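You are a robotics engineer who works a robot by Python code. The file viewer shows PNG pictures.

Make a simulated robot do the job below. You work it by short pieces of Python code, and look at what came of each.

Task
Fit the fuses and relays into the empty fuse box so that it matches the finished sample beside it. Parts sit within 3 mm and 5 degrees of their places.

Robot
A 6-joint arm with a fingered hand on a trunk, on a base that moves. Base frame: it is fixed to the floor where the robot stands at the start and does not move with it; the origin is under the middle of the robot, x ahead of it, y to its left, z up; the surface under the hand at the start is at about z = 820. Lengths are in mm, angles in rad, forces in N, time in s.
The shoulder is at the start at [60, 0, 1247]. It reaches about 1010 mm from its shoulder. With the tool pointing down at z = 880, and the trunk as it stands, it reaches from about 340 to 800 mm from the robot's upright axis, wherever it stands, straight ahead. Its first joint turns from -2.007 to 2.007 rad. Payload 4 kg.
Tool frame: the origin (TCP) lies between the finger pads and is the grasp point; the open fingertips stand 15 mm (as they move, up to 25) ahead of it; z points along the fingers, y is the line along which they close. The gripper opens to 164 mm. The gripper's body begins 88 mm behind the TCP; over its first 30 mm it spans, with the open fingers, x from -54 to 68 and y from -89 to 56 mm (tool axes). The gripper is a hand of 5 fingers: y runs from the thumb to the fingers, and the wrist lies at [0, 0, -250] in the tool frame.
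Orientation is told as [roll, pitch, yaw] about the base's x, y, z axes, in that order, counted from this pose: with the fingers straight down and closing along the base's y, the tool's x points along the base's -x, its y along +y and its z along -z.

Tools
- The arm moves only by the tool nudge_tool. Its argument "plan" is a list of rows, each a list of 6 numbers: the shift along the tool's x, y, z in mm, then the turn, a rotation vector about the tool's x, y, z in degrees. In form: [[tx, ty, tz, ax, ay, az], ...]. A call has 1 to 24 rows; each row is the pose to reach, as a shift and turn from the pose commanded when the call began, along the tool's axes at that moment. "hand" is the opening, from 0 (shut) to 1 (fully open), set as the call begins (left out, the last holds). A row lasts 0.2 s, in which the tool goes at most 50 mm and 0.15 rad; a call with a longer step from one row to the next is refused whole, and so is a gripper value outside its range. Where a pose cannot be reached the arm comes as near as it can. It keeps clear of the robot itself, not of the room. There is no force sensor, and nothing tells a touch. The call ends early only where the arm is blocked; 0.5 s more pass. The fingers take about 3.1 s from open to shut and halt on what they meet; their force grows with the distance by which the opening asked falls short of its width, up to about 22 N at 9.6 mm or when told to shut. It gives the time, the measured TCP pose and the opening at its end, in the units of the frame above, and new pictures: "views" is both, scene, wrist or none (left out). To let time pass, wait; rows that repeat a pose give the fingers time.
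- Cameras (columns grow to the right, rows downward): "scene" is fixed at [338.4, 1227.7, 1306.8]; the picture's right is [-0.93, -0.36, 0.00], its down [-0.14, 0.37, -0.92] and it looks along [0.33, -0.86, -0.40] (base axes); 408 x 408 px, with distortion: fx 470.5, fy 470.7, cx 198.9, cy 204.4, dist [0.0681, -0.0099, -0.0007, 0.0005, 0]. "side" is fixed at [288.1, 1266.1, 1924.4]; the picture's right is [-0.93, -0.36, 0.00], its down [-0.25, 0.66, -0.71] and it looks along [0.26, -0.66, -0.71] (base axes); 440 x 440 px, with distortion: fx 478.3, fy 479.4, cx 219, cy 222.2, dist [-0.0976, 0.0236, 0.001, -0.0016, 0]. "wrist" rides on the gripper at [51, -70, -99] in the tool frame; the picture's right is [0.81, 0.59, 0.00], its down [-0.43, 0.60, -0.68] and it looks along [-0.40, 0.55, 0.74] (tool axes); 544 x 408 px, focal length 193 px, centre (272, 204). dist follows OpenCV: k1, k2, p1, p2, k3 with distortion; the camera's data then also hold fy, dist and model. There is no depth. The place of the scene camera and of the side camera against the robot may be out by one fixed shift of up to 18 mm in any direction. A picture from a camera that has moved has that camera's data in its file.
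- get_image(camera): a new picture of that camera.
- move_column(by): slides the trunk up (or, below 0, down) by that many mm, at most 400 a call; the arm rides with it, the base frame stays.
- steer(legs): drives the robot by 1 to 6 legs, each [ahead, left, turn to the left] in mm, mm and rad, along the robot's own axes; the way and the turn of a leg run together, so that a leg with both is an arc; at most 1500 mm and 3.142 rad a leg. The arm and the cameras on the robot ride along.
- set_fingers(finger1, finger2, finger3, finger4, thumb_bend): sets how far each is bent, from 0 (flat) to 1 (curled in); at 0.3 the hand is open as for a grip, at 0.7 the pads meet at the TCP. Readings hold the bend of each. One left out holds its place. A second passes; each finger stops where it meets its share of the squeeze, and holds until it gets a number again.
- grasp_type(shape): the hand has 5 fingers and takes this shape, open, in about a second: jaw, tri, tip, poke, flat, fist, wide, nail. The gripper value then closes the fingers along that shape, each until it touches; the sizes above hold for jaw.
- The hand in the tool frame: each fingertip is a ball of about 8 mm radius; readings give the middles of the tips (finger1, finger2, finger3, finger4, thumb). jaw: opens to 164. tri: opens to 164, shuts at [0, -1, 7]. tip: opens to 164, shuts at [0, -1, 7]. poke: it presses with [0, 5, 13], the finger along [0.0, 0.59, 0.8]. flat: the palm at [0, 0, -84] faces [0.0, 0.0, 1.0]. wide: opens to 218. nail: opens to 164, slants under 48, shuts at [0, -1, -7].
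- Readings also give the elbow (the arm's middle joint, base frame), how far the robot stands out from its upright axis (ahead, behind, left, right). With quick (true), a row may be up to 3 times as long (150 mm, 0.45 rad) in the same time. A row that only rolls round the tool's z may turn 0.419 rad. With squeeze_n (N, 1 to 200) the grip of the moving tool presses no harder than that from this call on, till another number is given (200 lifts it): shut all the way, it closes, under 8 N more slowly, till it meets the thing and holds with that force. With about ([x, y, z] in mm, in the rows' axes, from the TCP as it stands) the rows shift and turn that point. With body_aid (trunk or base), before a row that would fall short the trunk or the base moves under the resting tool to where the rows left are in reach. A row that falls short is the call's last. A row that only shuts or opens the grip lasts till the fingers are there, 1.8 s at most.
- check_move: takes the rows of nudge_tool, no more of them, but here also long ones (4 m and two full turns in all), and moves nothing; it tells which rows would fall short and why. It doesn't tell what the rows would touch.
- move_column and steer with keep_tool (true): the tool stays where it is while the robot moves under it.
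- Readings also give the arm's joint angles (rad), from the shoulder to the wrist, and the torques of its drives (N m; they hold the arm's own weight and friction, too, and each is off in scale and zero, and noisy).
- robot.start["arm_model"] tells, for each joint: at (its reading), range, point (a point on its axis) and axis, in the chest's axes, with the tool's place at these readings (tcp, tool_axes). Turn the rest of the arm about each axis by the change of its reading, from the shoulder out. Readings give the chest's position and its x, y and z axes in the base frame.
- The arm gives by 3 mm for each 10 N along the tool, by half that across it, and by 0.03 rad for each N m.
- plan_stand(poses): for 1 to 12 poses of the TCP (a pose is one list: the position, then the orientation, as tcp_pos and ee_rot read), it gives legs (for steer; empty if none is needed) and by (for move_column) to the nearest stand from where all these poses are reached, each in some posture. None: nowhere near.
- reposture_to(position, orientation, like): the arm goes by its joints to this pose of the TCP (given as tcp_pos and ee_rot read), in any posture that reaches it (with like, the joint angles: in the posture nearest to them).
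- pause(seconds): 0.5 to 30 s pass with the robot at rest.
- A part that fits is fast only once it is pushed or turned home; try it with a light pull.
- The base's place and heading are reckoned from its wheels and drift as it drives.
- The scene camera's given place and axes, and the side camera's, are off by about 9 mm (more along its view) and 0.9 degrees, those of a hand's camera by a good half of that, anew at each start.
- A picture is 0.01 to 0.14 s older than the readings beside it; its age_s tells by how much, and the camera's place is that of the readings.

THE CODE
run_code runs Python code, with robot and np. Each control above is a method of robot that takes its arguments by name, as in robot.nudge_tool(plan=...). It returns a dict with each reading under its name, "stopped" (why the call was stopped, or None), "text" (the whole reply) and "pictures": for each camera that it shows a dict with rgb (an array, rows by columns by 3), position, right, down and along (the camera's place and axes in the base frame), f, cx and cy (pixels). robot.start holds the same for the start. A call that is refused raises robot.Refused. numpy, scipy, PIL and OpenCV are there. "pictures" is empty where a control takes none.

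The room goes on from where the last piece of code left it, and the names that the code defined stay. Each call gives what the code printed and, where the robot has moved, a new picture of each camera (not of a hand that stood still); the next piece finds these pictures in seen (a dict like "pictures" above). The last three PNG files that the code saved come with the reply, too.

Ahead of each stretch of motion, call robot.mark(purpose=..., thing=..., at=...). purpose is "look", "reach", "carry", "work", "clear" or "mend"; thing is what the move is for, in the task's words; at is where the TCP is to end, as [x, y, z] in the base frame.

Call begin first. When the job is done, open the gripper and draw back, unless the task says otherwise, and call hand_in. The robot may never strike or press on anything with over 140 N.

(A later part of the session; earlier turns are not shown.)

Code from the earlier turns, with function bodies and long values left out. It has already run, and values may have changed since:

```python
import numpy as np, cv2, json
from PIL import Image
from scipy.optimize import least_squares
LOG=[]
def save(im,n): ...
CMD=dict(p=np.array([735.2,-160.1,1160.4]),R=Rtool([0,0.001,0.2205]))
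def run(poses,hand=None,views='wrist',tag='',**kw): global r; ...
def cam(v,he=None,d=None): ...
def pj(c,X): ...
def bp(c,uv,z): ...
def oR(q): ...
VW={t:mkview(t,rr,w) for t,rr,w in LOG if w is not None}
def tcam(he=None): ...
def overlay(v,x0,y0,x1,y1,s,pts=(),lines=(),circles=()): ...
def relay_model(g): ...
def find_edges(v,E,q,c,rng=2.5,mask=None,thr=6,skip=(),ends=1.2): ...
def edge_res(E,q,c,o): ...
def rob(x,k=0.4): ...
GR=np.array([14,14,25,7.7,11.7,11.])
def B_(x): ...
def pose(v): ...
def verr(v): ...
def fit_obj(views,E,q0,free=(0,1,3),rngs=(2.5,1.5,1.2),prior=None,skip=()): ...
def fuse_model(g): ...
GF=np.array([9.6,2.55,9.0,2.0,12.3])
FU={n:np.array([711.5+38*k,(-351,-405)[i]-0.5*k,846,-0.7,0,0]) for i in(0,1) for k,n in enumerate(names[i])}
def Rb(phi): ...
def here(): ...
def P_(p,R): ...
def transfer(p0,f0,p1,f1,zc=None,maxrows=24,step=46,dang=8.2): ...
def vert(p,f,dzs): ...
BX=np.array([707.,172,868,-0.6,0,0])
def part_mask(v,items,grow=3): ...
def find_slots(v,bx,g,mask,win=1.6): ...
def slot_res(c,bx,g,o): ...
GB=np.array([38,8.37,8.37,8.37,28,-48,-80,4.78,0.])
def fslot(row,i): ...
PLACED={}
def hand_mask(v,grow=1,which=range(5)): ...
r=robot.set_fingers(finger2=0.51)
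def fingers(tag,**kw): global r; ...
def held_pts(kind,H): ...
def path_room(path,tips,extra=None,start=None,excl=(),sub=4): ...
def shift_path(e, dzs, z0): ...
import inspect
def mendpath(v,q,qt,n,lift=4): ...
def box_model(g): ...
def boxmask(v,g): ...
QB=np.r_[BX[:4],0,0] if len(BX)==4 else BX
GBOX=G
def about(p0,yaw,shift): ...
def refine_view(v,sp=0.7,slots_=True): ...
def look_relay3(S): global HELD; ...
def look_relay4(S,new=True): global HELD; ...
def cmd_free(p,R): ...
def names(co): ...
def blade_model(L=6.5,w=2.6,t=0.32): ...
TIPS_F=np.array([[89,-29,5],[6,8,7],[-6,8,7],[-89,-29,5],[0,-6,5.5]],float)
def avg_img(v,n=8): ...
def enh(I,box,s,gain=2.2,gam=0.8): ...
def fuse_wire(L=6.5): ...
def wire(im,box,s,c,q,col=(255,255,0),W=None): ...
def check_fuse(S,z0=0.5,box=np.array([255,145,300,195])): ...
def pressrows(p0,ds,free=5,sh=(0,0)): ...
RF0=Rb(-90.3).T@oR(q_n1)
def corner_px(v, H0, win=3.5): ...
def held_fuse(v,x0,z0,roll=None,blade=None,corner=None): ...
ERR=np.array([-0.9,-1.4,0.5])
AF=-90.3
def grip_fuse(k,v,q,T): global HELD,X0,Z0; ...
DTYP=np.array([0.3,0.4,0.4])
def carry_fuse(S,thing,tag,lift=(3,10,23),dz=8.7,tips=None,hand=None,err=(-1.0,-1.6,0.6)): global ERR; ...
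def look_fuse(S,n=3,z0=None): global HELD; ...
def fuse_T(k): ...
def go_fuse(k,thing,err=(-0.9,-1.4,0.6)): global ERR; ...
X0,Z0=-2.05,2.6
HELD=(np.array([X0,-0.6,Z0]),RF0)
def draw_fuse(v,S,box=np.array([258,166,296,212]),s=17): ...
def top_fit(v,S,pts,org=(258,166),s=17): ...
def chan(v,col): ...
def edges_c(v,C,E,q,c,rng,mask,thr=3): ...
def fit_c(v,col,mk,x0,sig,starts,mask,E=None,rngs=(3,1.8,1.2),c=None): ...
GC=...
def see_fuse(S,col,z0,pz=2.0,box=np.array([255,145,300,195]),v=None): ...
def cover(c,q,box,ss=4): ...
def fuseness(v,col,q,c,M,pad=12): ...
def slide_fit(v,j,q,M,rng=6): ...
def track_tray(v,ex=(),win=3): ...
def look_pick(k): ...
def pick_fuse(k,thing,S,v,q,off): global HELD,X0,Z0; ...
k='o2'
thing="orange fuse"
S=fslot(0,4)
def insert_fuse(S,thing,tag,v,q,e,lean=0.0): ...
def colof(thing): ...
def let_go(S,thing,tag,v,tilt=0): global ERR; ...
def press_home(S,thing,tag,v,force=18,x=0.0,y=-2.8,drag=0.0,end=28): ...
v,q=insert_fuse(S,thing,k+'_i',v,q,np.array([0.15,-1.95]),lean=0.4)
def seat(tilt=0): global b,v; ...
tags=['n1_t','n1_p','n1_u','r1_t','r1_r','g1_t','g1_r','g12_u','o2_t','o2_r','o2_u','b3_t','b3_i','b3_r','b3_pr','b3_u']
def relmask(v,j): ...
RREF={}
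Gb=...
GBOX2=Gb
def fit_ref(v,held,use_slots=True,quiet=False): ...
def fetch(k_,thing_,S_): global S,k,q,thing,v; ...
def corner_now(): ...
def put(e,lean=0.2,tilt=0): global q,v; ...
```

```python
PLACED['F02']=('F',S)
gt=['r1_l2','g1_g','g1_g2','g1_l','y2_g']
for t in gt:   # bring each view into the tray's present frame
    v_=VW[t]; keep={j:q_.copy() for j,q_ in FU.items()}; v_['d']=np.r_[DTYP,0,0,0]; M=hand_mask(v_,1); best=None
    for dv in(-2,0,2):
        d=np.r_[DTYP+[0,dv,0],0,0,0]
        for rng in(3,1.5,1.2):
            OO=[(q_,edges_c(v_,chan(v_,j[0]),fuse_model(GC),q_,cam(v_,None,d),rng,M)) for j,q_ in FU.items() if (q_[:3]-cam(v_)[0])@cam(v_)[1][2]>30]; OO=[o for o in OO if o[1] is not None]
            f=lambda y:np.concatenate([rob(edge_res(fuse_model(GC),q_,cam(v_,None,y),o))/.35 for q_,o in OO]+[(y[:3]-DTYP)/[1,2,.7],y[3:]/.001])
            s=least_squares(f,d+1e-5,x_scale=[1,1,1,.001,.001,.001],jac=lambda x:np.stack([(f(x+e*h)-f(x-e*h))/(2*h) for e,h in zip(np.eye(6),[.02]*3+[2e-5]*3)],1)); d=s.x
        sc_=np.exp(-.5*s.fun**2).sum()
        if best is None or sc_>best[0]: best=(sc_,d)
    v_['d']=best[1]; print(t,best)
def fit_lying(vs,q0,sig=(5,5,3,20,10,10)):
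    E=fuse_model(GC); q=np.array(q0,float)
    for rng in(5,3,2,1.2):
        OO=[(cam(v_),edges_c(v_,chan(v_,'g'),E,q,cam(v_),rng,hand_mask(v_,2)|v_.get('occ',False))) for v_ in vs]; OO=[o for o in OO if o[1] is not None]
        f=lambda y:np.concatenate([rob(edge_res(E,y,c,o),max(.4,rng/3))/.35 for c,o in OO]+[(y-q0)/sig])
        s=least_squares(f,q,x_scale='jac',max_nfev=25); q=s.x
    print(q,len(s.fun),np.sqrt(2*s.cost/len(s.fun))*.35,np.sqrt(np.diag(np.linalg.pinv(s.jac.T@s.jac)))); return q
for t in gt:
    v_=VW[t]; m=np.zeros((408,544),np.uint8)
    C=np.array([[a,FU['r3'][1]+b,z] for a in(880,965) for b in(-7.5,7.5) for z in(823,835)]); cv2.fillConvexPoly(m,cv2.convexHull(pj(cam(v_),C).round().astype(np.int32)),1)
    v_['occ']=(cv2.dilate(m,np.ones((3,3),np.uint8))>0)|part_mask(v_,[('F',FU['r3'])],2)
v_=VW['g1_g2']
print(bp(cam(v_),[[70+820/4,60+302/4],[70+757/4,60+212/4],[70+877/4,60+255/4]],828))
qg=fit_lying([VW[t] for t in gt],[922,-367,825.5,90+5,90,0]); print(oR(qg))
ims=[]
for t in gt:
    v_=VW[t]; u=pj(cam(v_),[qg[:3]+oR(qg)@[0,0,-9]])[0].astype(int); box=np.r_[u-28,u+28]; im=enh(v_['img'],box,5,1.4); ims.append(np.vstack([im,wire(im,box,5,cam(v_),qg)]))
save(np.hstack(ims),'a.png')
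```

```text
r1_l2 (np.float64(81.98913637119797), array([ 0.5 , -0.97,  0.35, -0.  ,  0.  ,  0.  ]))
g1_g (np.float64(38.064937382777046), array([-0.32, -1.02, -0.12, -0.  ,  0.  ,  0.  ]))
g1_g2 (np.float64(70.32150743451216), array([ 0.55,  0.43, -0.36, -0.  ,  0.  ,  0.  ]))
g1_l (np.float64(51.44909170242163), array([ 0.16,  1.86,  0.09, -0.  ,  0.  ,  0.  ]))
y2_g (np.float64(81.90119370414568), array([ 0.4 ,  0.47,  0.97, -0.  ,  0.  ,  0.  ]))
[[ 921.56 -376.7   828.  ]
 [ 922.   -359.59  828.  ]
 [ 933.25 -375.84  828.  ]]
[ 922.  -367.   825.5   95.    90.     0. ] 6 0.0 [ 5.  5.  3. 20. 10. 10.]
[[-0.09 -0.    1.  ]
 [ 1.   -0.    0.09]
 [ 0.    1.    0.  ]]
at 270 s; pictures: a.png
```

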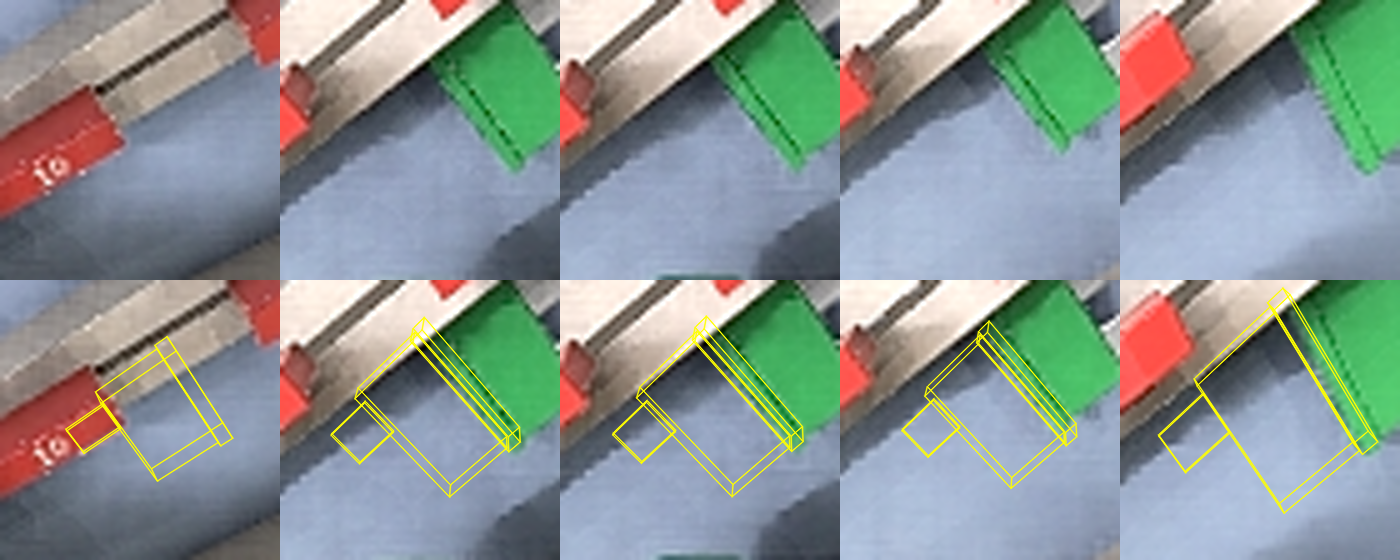

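```python
qg=fit_lying([VW[t] for t in gt],[921.5,-367.5,825.5,-88,90,0]); print(oR(qg))
ims=[]
for t in gt:
    v_=VW[t]; u=pj(cam(v_),[qg[:3]+oR(qg)@[0,0,-9]])[0].astype(int); box=np.r_[u-28,u+28]; im=enh(v_['img'],box,5,1.4); ims.append(np.vstack([im,wire(im,box,5,cam(v_),qg)]))
save(np.hstack(ims),'a.png'); print(FU)
```

```text
[ 920.76 -367.57  825.54  -89.76   88.3     0.82] 115 0.11391946169187285 [0.03 0.09 0.34 1.81 2.27 2.59]
[[ 0.01  0.03 -1.  ]
 [-1.   -0.01 -0.01]
 [-0.01  1.    0.03]]
{'o1': array([ 714.1 , -349.02,  847.43,   -0.33,    0.  ,    0.  ]), 'n2': array([ 826.7 , -349.67,  847.43,   -0.33,    0.  ,    0.  ]), 'r2': array([ 901.65, -350.06,  847.43,   -0.33,    0.  ,    0.  ]), 'r3': array([ 938.5 , -350.3 ,  847.43,   -0.33,    0.  ,    0.  ]), 'b1': array([ 712.3 , -404.  ,  847.43,   -0.33,    0.  ,    0.  ]), 'b2': array([ 750.3 , -404.22,  847.43,   -0.33,    0.  ,    0.  ]), 'y1': array([ 825.75, -404.65,  847.43,   -0.33,    0.  ,    0.  ])}
at 270 s; pictures: a.png
```

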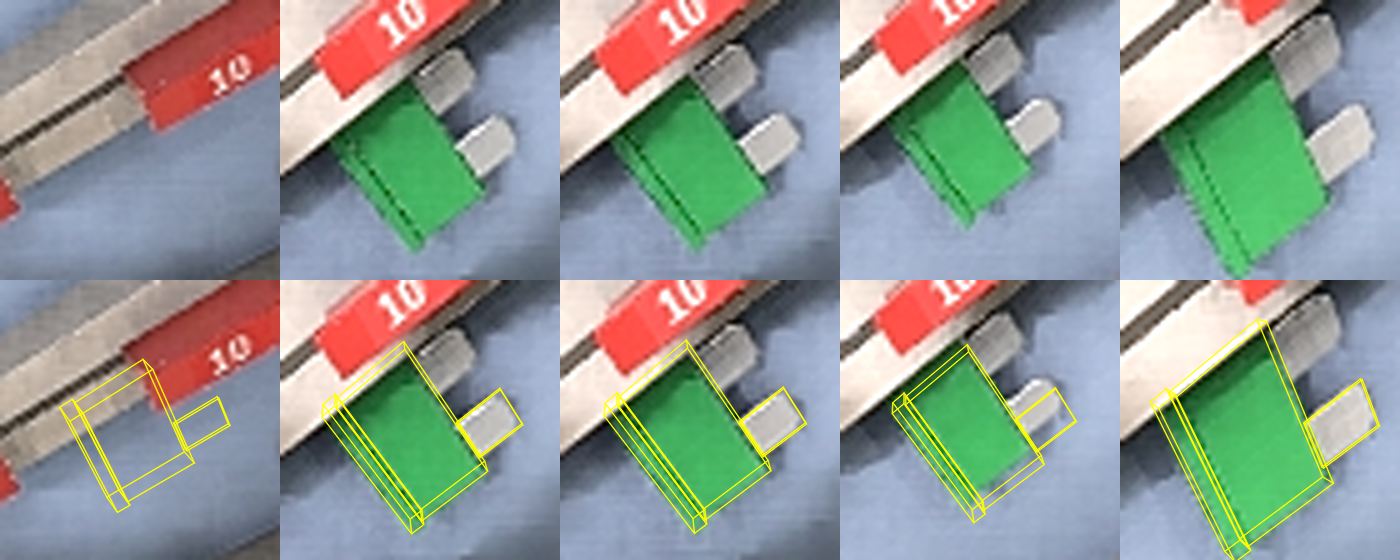

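```python
save(np.vstack([overlay(VW[t],200,20,544,260,3) for t in('r1_c','r1_l2')]),'a.png'); print(LOG[[t for t,_,_ in LOG].index('r1_l2')][2].get('age_s'))
```

```text
0.046
at 270 s; pictures: a.png
```

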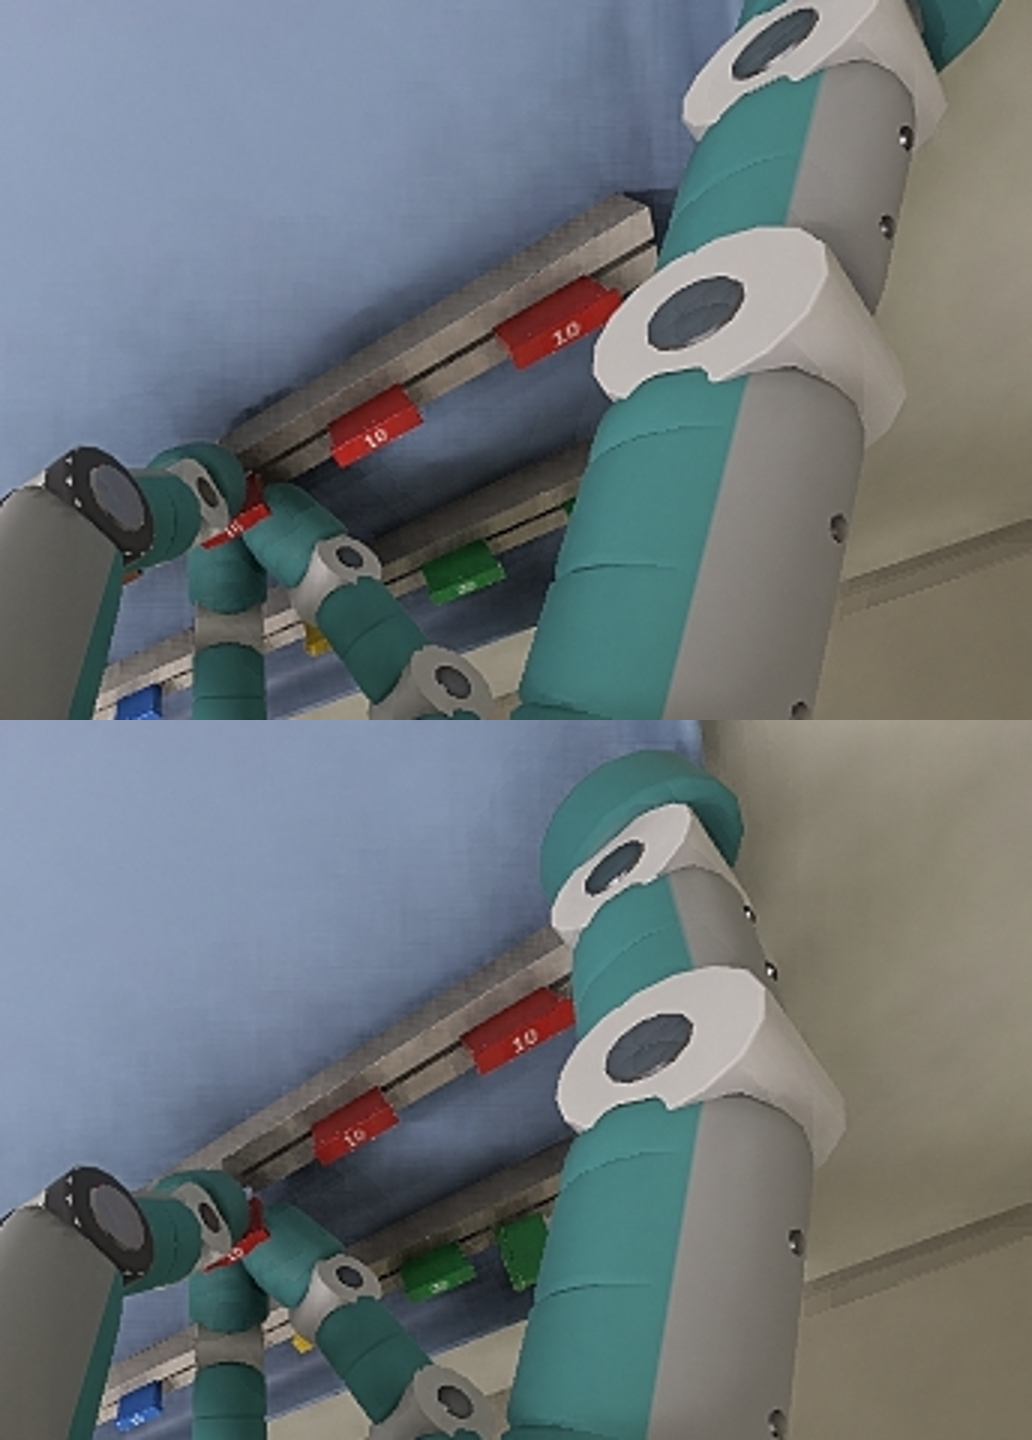

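```python
fetch('r3',"red fuse",fslot(0,1))
```

```text
path 21 922 {}
r3_g t 275.6 stop None uvz [ 937.71 -351.01  851.9 ] err [-0.69 -1.01  0.97] rot [-0.17  0.12  0.11] w 21.7
 tray dv 1.31 yaw -0.33 dz 0.25 slid {'r2': 0.9, 'r3': 0.9} n 54 rms 0.14 err [-0.4  -0.87  1.18] [-0.19  0.12  0.11]
 slid {'r2': (0.25, 7, 10), 'r3': (0.75, 22, 29)}
 hand off [-0.55 -0.67  0.38]
r3_l t 277.9 stop None uvz [ 936.58 -352.4   866.6 ] err [-1.82 -2.4   1.67] rot [-0.17  0.12  0.11] w 7.2
[[96.5, -31.5, 3.0], [5.6, 7.2, 5.2], [-7.4, 6.5, 5.4], [-89.6, -29.5, 4.5], [0.2, -9.6, 5.1]] [0.2, 0.7, 0.7, 0.26, 0.68] -26.98
 held: corner [284.9 187.3] sc 132 x [ 0.85 -1.17  3.08  1.09  0.34] blade in tool [ 0.96 -1.53 22.02] yc -1.4 r0 0.6 cost 0.7
 path 21 30 925 {} end {'box': (2.2, 'row', 3.0, 'finger', 6), 'F02': (4.5, 'row', 3.0, 'finger', 2)}
r3_t t 282.9 stop None uvz [656.73 257.23 888.4 ] err [-1.42 -0.44  0.  ] rot [-0.29  0.12  0.11] w 6.6
 ref: slots 6 pts 512 d [ 0.46  0.07 -0.08] sig [0.05 0.08 0.15] err [-0.52 -0.69  0.12] [-0.2   0.1   0.11]
 held: corner [285.64 187.7 ] sc 25 x [ 1.15 -0.84  2.62 -0.31  0.2 ] blade in tool [ 1.22 -0.74 21.56] yc -1.0 r0 -0.7 cost 0.2
 fuse-home [ 0.38  1.55  8.47  0.05 -0.5  -0.1 ] blades [0.42 1.38] TCP-S [-0.77  0.72 11.1 ] tq -23.0 tips [[5.7, 5.7, 4.4], [-5.9, 5.9, 4.7], [-0.1, -7.9, 4.8]]
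at 283 s; pictures: scene, wrist, side, b.png, c.png, a.png
```

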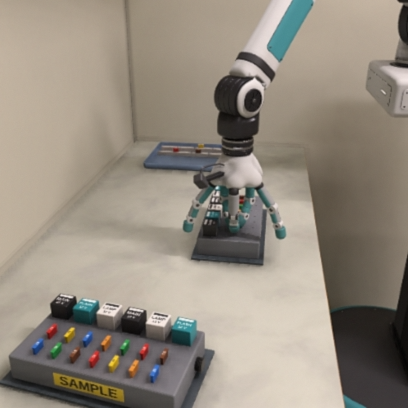

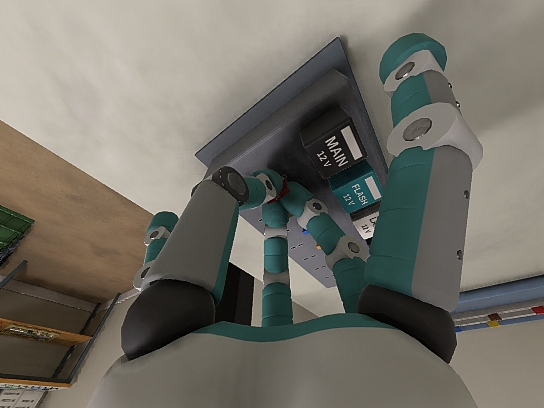

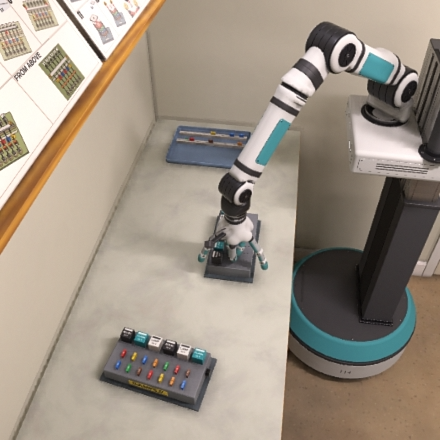

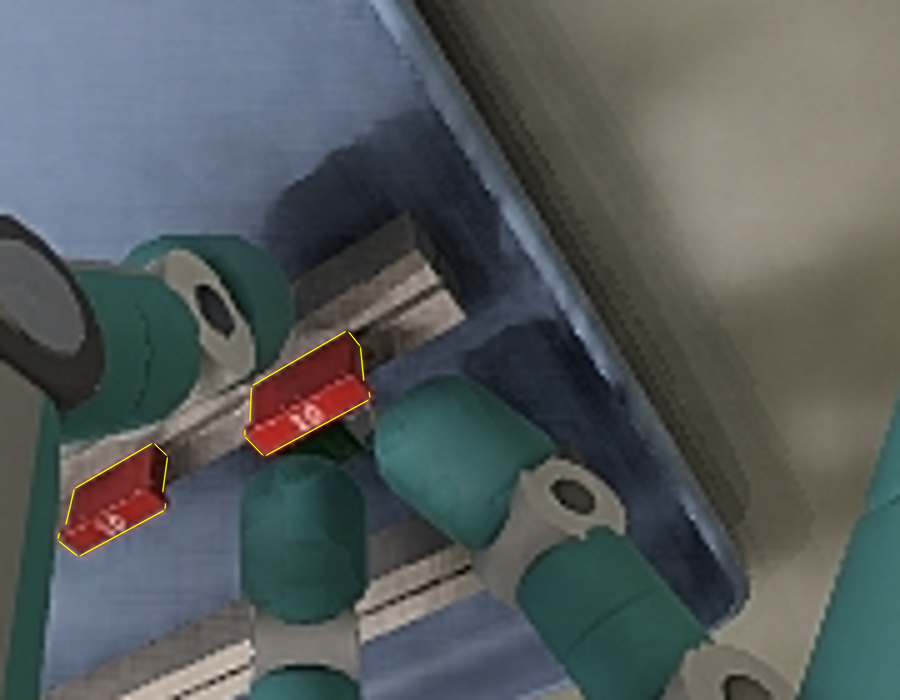

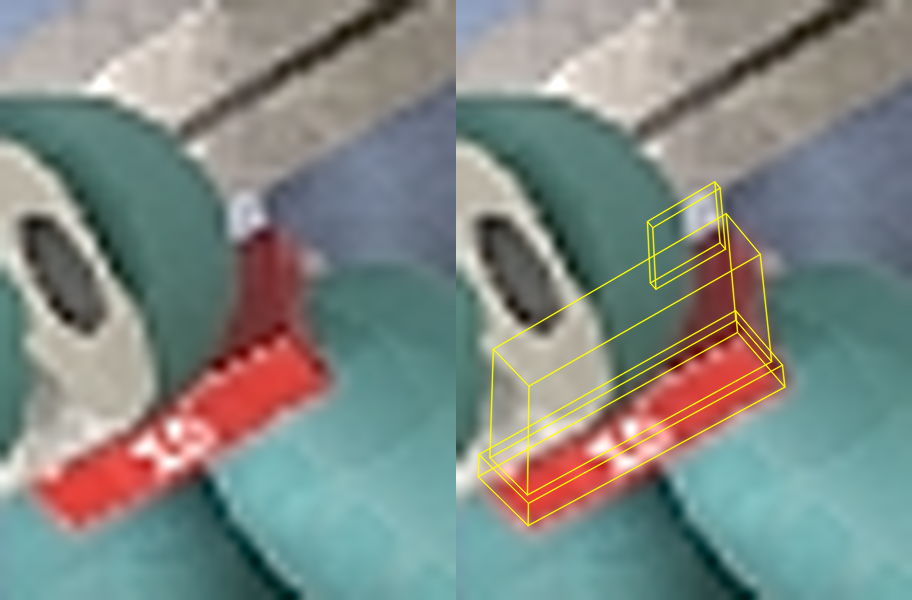

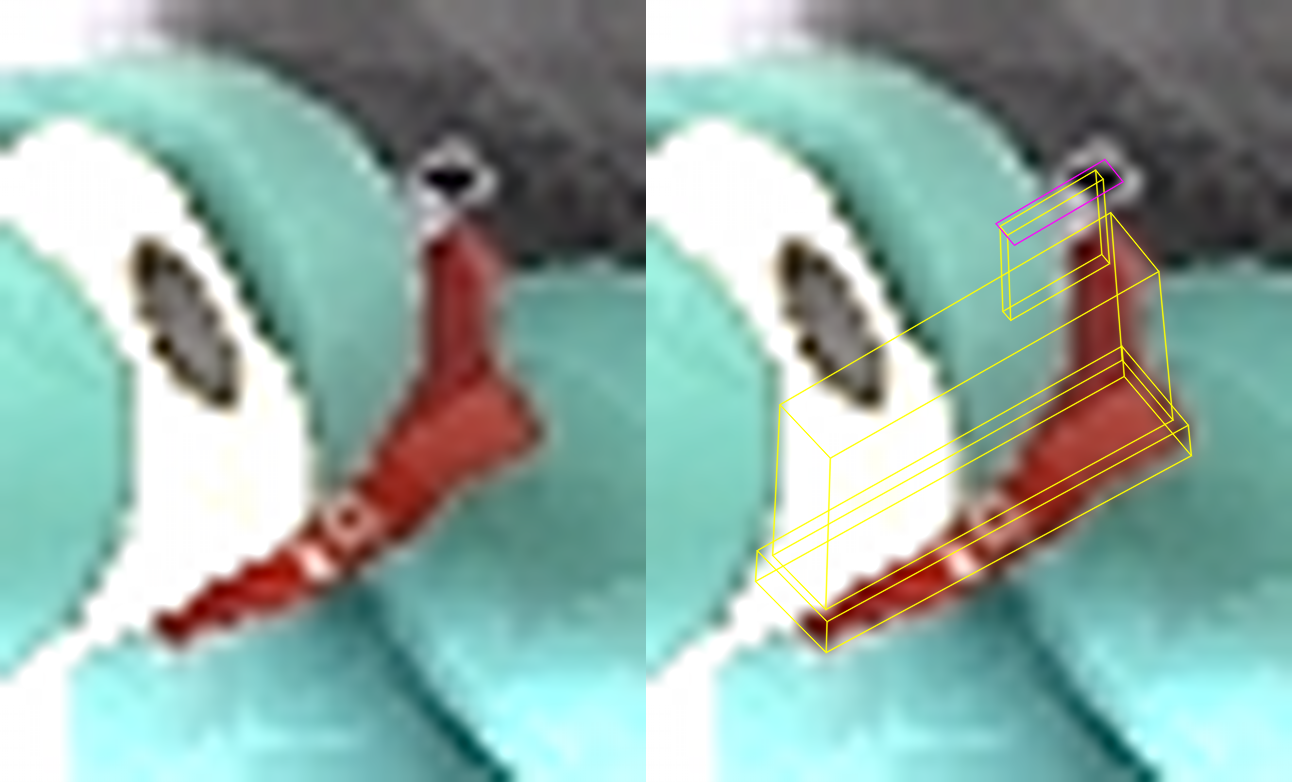

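```python
put([0.35,1.45],lean=0.0)
```

```text
r3_i t 284.4 stop None uvz [657.66 255.9  881.7 ] err [1.08 0.27 4.57] rot [-0.17  0.06  0.11] w 6.8
 ref: slots 6 pts 497 d [-0.38  0.15 -0.2 ] sig [0.05 0.07 0.14] err [ 0.25 -0.7   4.46] [-0.1  -0.05  0.11]
 held: corner [286.04 188.93] sc 61 x [ 1.2  -0.56  1.61  0.48  0.32] blade in tool [ 1.31 -0.71 20.55] yc -1.0 r0 -0.4 cost 0.6
 fuse-home [-0.37 -0.8   2.55  0.06  0.38 -0.37] blades [-0.25 -0.67] TCP-S [-1.57 -1.35  4.16] tq -18.0 tips [[4.8, 5.9, 4.6], [-5.9, 5.9, 4.7], [-0.1, -7.9, 4.8]]
 corner moved [0.38 1.2 ]
r3_r t 285.7 stop None uvz [657.22 255.28 901.3 ] err [-2.18 -0.89  0.27] rot [-0.29  0.12  0.11] w 16.4
 ref: slots 7 pts 610 d [ 0.14 -0.94 -0.49] sig [0.05 0.08 0.14] err [-1.59 -1.99 -0.32] [-0.2   0.1   0.13]
 proud 3.24 roll 1.4 pitch -0.8 [-0.07  0.01] sig [0.63 1.26 1.98] score 18.1 TCP-S [-0.59 -2.09 23.28]
r3_pr t 288.0 stop None uvz [661.01 254.84 889.1 ] err [ 2.76  0.15 13.05] rot [ 0.51 -0.4   0.05] w 0.0
 ref: slots 5 pts 564 d [-0.26  1.15  0.64] sig [0.05 0.08 0.15] err [ 0.87  1.35 13.77] [ 0.5  -0.39  0.05]
 pressed: TCP-S [ 0.72 -0.23 12.39] thumb over top 7.5 tq -7.26 [[5.9, 6.1, 9.9], [-6.2, 4.7, 10.0], [0.0, -4.3, 4.9]]
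r3_u t 289.1 stop None uvz [659.27 254.82 906.5 ] err [-0.96 -1.69  0.75] rot [-0.17  0.12  0.11] w 17.2
 ref: slots 7 pts 625 d [ 0.5  -0.21 -0.43] sig [0.06 0.09 0.15] err [-0.45 -1.84  0.52] [-0.16  0.08  0.1 ]
 proud -0.62 roll 0.2 pitch 0.5 [0.   0.03] sig [0.61 1.4  3.92] score 11.8 TCP-S [ 1.37 -1.59 28.84]
at 289 s; pictures: scene, wrist, side, c.png, a.png, b.png
```

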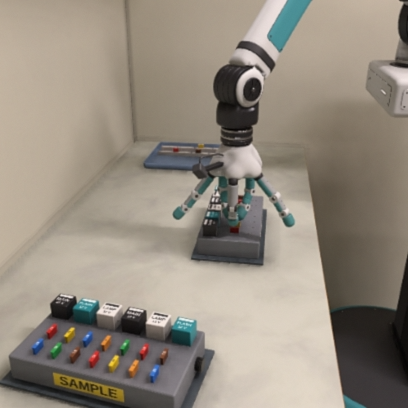

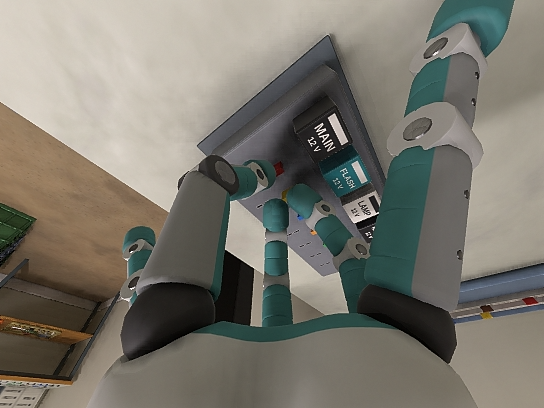

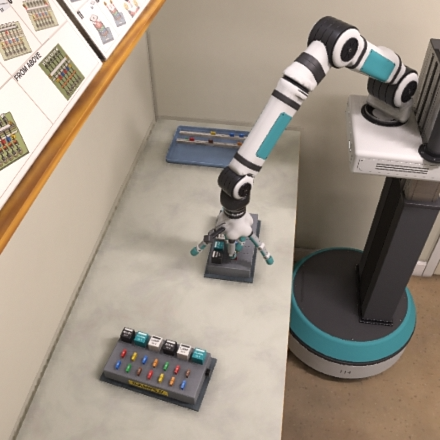

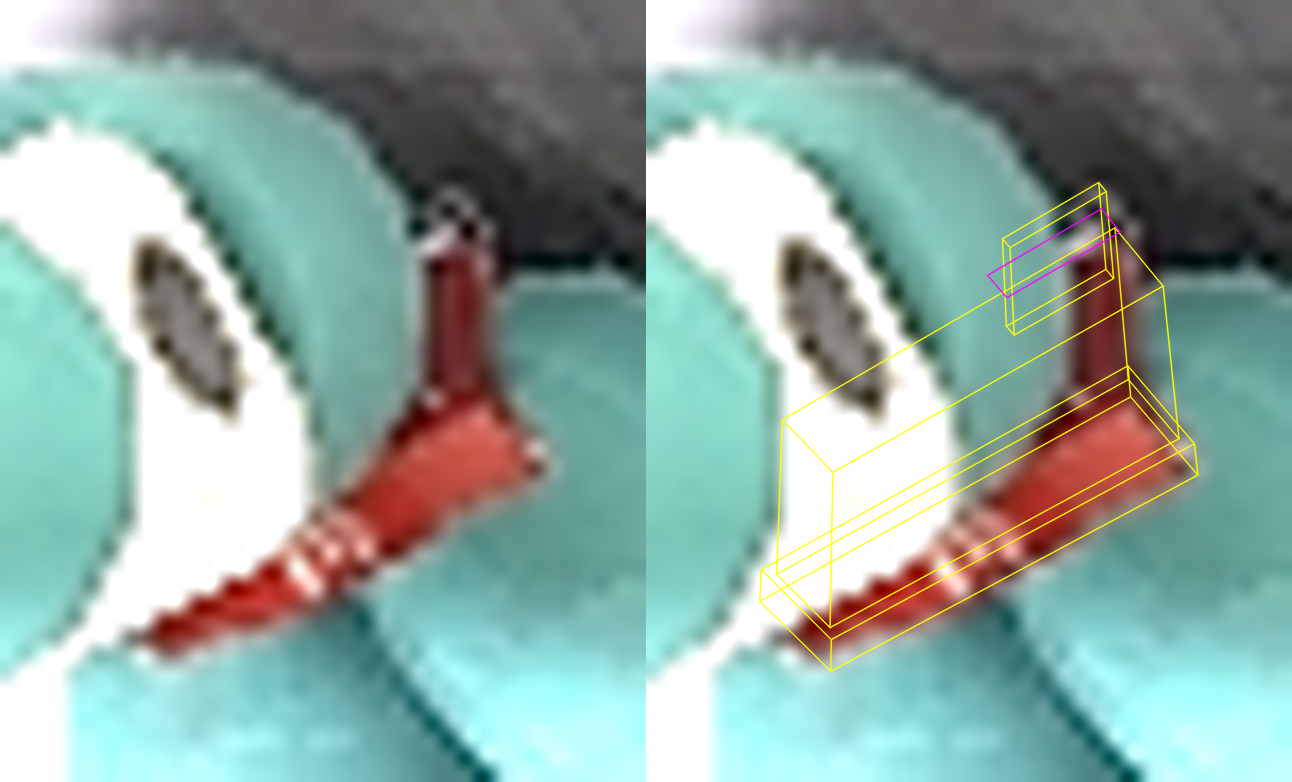

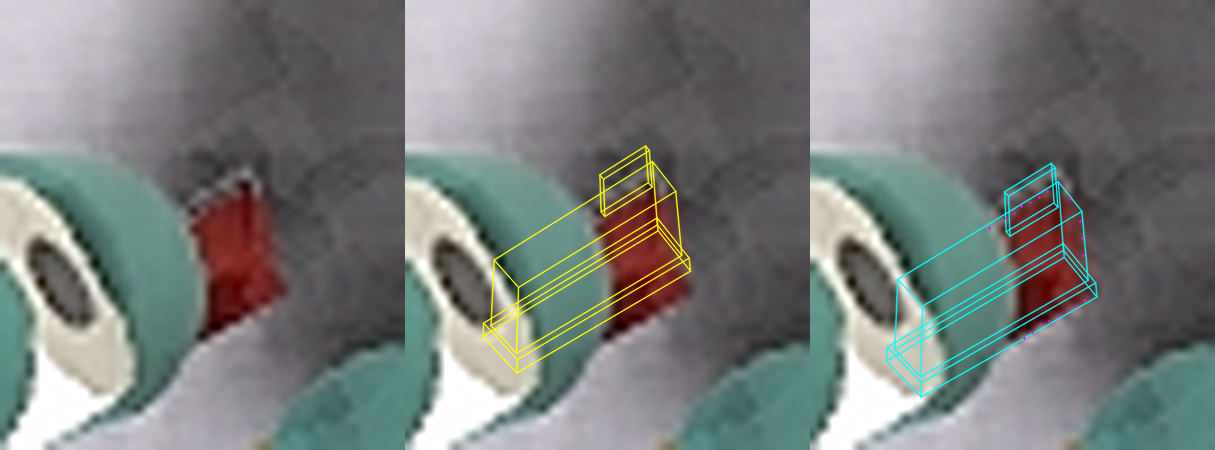

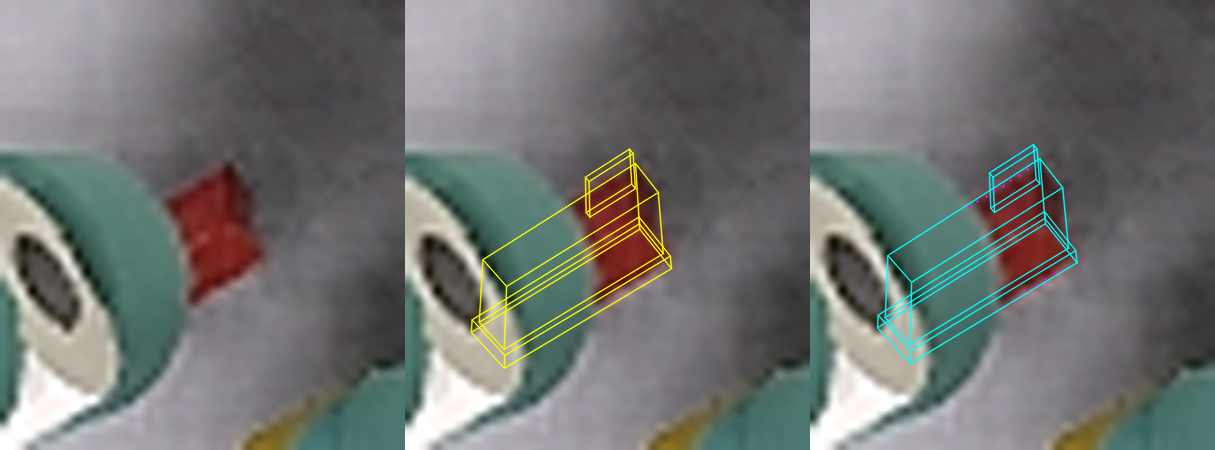

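```python
PLACED['F01']=('F',S)
def carry_front(S,thing,tag,lift=(9,),dz=31.5,err=(-1.0,-1.7,0.6)):
    global ERR
    ERR=np.array(err,float); p,f=here(); pt=S[:3]+[0,0,dz]-Rb(AF)@HELD[0]; hp_=held_pts('F',HELD)
    for top,zc in[(0,0),(0,912),(6,918),(10,922),(16,926)]:
        a0=p+[0,0,lift[-1]]; dn=[top*0.3,0] if top else[]
        tr=transfer(a0,f,pt+[0,0,top],AF,zc=zc or None,maxrows=24-len(lift)-len(dn))+vert(pt,AF,dn)
        rm=path_room(tr,TIPS_F,hp_,start=P_(a0,f))
        if all(o[0]>=4.5 for o in rm.values()): break
    else: raise Exception(('no room',rm))
    path=vert(p,f,lift)+tr; print(' path',len(path),top,zc,rm)
    robot.mark(purpose="carry",thing=thing,at=[float(x) for x in B_(pt-[0,0,dz-3])])
    run(path,tag=tag,hand=0); print(r['fingertips'])
    fingers(tag+'f',finger1=0.0)
def fetch_front(k_,thing_,S_):
    global k,thing,S,v,q
    k,thing,S=k_,thing_,S_
    v,q,off=go_fuse(k,thing,err=(-0.6,-1.5,0.8)); v=pick_fuse(k,thing,S,v,q,off)
    carry_front(S,thing,k+'_t'); v,q=look_fuse(S)
fetch_front('b2',"blue fuse",fslot(1,7))
ERR=verr(v)[0]; print(path_room([(CMD['p']+[0,0,-(pose(v)[0][2]-S[2]-3.3)],CMD['R'])],np.array(r['fingertips'])))
```

```text
path 20 918 {}
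b2_g t 294.2 stop None uvz [ 748.58 -403.62  852.7 ] err [-1.62 -2.08  1.77] rot [-0.06  0.11  0.11] w 22.0
 tray dv -0.76 yaw 0.03 dz 0.26 slid {'y1': 0.2} n 105 rms 0.11 err [-1.19 -1.59  1.38] [-0.11  0.09  0.14]
 slid {'o1': (-1.0, 26, 10), 'n2': (-0.25, 64, 77), 'y1': (0.5, 11, 66)}
 hand off [-0.59  0.66  0.58]
Traceback (most recent call last):
  File "code163", line 20, in <module>
    fetch_front('b2',"blue fuse",fslot(1,7))
    ~~~~~~~~~~~^^^^^^^^^^^^^^^^^^^^^^^^^^^^^
  File "code163", line 18, in fetch_front
    v,q,off=go_fuse(k,thing,err=(-0.6,-1.5,0.8)); v=pick_fuse(k,thing,S,v,q,off)
            ~~~~~~~^^^^^^^^^^^^^^^^^^^^^^^^^^^^^
  File "code137", line 15, in go_fuse
    return look_pick(k)
  File "code148", line 14, in look_pick
    assert k in v['slid'],'fuse not where expected'
           ^^^^^^^^^^^^^^
AssertionError: fuse not where expected
at 294 s; pictures: scene, wrist, side, b.png
```

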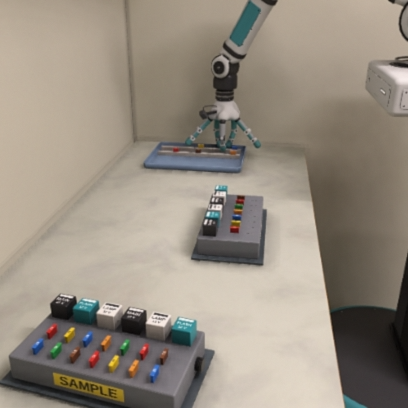

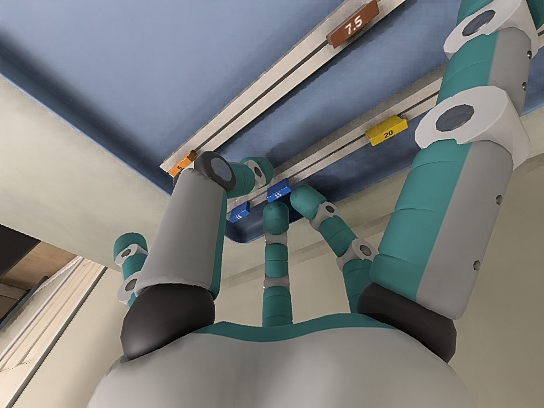

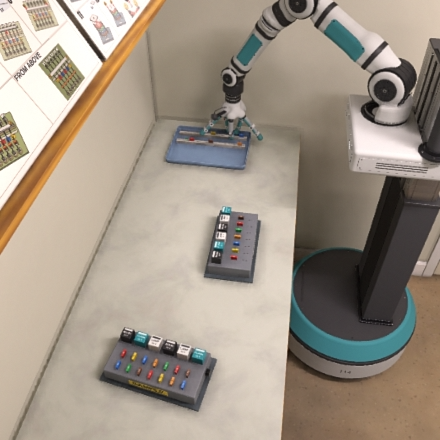

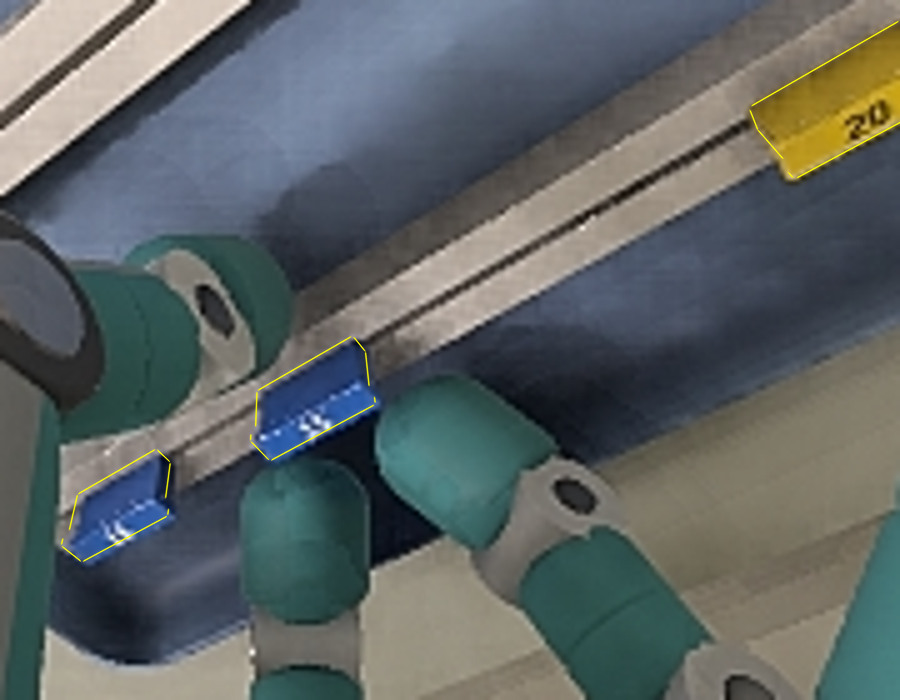

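```python
v=VW[k+'_g']; q=FU[k]+[0.3,-0.3,0,0,0,0]; off=np.array([-0.9,0.95,0.58])
v=pick_fuse(k,thing,S,v,q,off); carry_front(S,thing,k+'_t'); v,q=look_fuse(S)
ERR=verr(v)[0]; print(path_room([(CMD['p']+[0,0,-(pose(v)[0][2]-S[2]-3.3)],CMD['R'])],np.array(r['fingertips'])))
```

```text
b2_l t 296.3 stop None uvz [ 747.97 -403.59  866.4 ] err [-2.23 -2.04  1.47] rot [-0.06  0.11  0.11] w 10.0
[[88.5, -29.0, 4.5], [6.1, 6.8, 5.2], [-6.2, 7.0, 5.6], [-90.5, -29.6, 5.5], [-0.6, -8.0, 4.4]] [0.27, 0.7, 0.7, 0.27, 0.68] -21.62
 held: corner [286.01 187.79] sc 166 x [ 1.19 -0.3   3.29  3.33  0.34] blade in tool [ 1.3 -1.4 22.2] yc -0.5 r0 2.9 cost 0.7
Traceback (most recent call last):
  File "code164", line 2, in <module>
    v=pick_fuse(k,thing,S,v,q,off); carry_front(S,thing,k+'_t'); v,q=look_fuse(S)
AssertionError: grip?
at 296 s; pictures: scene, wrist, side, c.png
```

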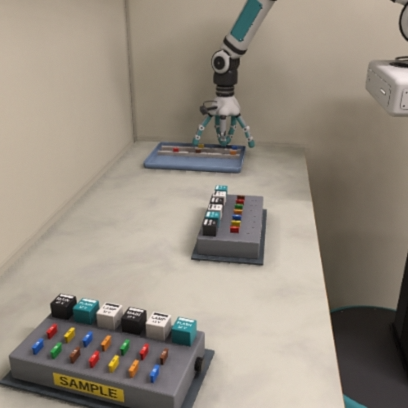

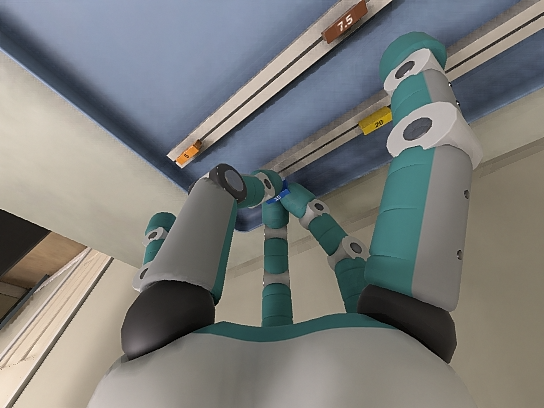

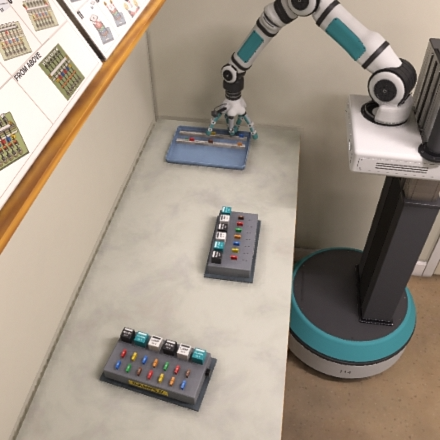

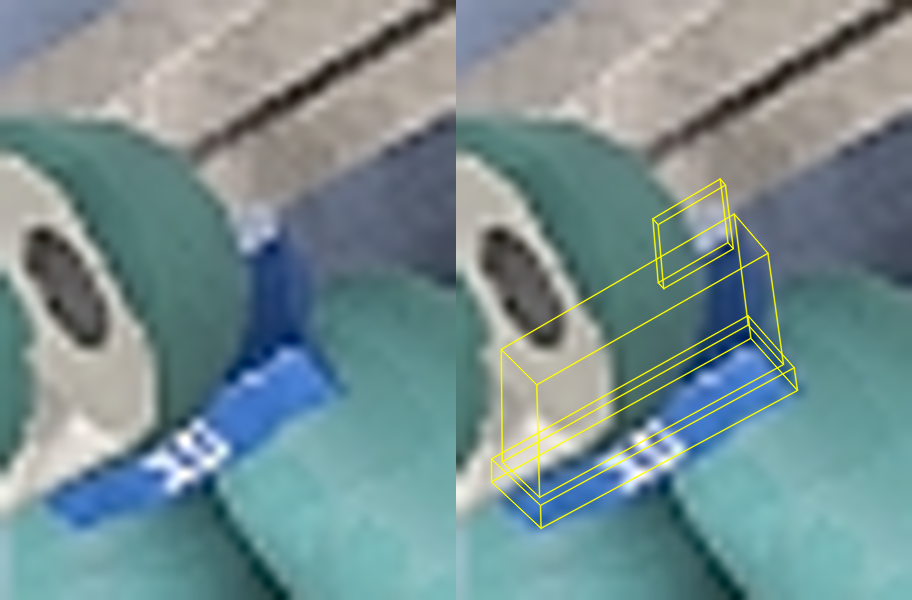

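```python
X0=1.3; HELD=(np.array([X0,-0.6,Z0]),RF0); print(Z0)
carry_front(S,thing,k+'_t'); v,q=look_fuse(S)
ERR=verr(v)[0]; print(path_room([(CMD['p']+[0,0,-(pose(v)[0][2]-S[2]-3.3)],CMD['R'])],np.array(r['fingertips'])))
```

```text
3.178686242301241
 path 15 0 0 {'R6': (5.7, 'row', 12.2, 'finger', 1), 'R5': (6.5, 'row', 12.8, 'finger', 1)}
b2_t t 300.3 stop None uvz [623.4   88.85 911.7 ] err [-1.91 -0.68  0.2 ] rot [-0.17  0.12  0.11] w 10.1
[[88.5, -29.0, 4.5], [5.8, 7.0, 4.1], [-6.3, 6.4, 4.4], [-88.3, -29.1, 5.1], [-0.6, -8.0, 4.4]]
b2_tf t 301.3 None bend [0.08, 0.71, 0.71, 0.27, 0.67] [[110.0, -36.3, -10.2], [5.8, 7.0, 4.1], [-6.3, 6.4, 4.4], [-88.3, -29.1, 5.1], [-0.6, -8.0, 4.4]] w 99.6
 ref: slots 9 pts 637 d [ 0.22 -0.11 -0.62] sig [0.07 0.1  0.11] err [-0.83 -0.98  0.13] [-0.22  0.12  0.09]
 held: corner [285.11 188.03] sc 91 x [ 0.75 -0.72  2.73 -0.2   0.26] blade in tool [ 0.84 -0.66 21.67] yc -0.6 r0 -0.4 cost 0.9
 fuse-home [-0.38  0.84 31.48  0.03 -0.42 -0.14] blades [-0.34  0.7 ] TCP-S [-1.13  0.13 34.21] tq -17.57 tips [[5.8, 7.0, 4.1], [-6.3, 6.4, 4.4], [-0.6, -8.0, 4.4]]
{'R5': (3.1, 'row', 1.0, 'finger', 1), 'F07': (7.6, 'row', 1.0, 'finger', 2), 'box': (1.7, 'row', 1.0, 'finger', 3)}
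at 301 s; pictures: scene, wrist, side, a.png
```

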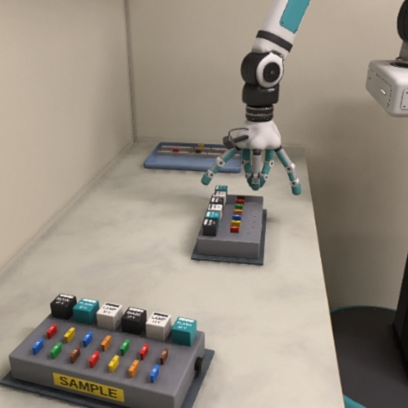

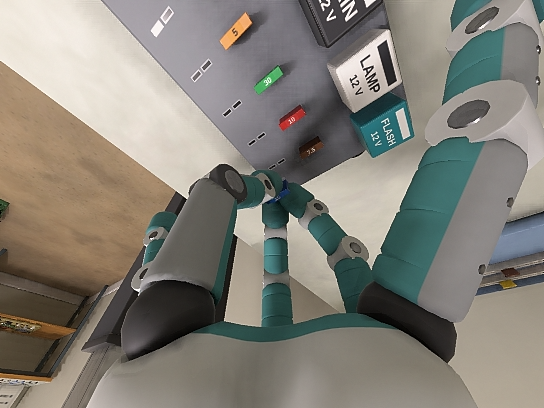

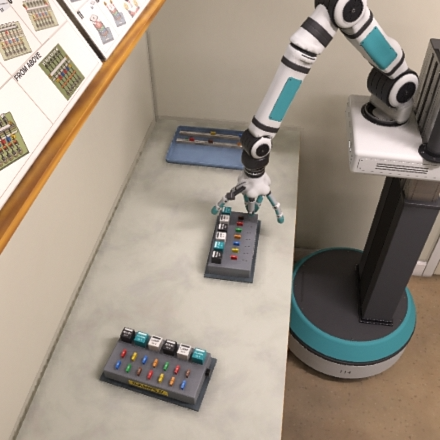

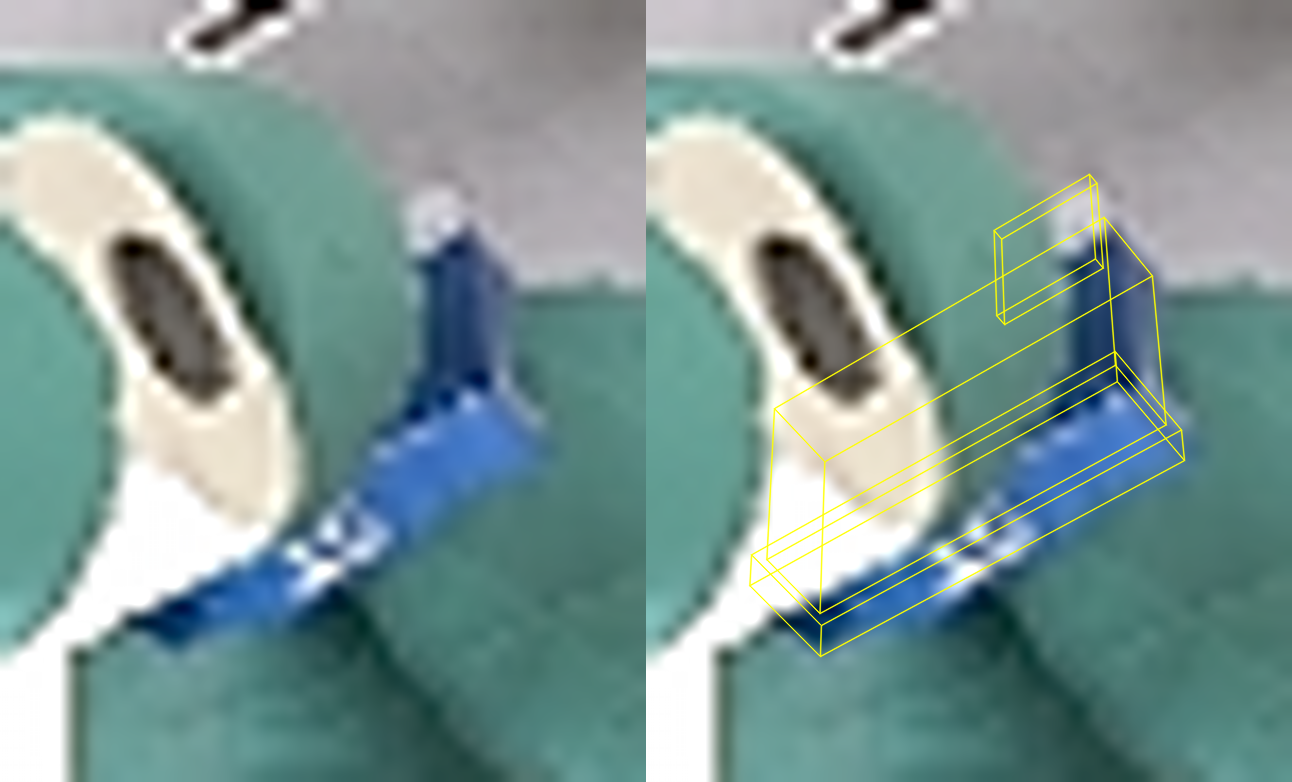

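```python
def lower(e):
    global v,q
    z0=q[2]-S[2]; run(shift_path(np.array(e,float),[z0-7,16,10.5,8.6],z0),tag=k+'_p'); v,q=look_fuse(S)
Z0=2.7; lower([0.2,0.7])
```

```text
b2_p t 302.4 stop None uvz [626.68  86.58 888.7 ] err [ 1.57 -2.25  0.07] rot [-0.17  0.12  0.11] w 99.9
 ref: slots 6 pts 589 d [-0.67  0.3   0.57] sig [0.06 0.09 0.09] err [ 0.17 -1.6   0.37] [-0.21  0.1   0.14]
 held: corner [285.45 188.01] sc 77 x [ 0.99 -0.74  2.48 -0.36  0.12] blade in tool [ 1.03 -0.62 21.42] yc -0.6 r0 -0.4 cost 0.3
 fuse-home [ 0.65 -0.47  9.08  0.09 -0.57 -0.02] blades [ 0.66 -0.66] TCP-S [-0.33 -1.2  11.57] tq -18.38 tips [[5.8, 7.0, 4.1], [-6.3, 6.4, 4.4], [-0.6, -8.0, 4.4]]
at 302 s; pictures: scene, wrist, side, a.png
```

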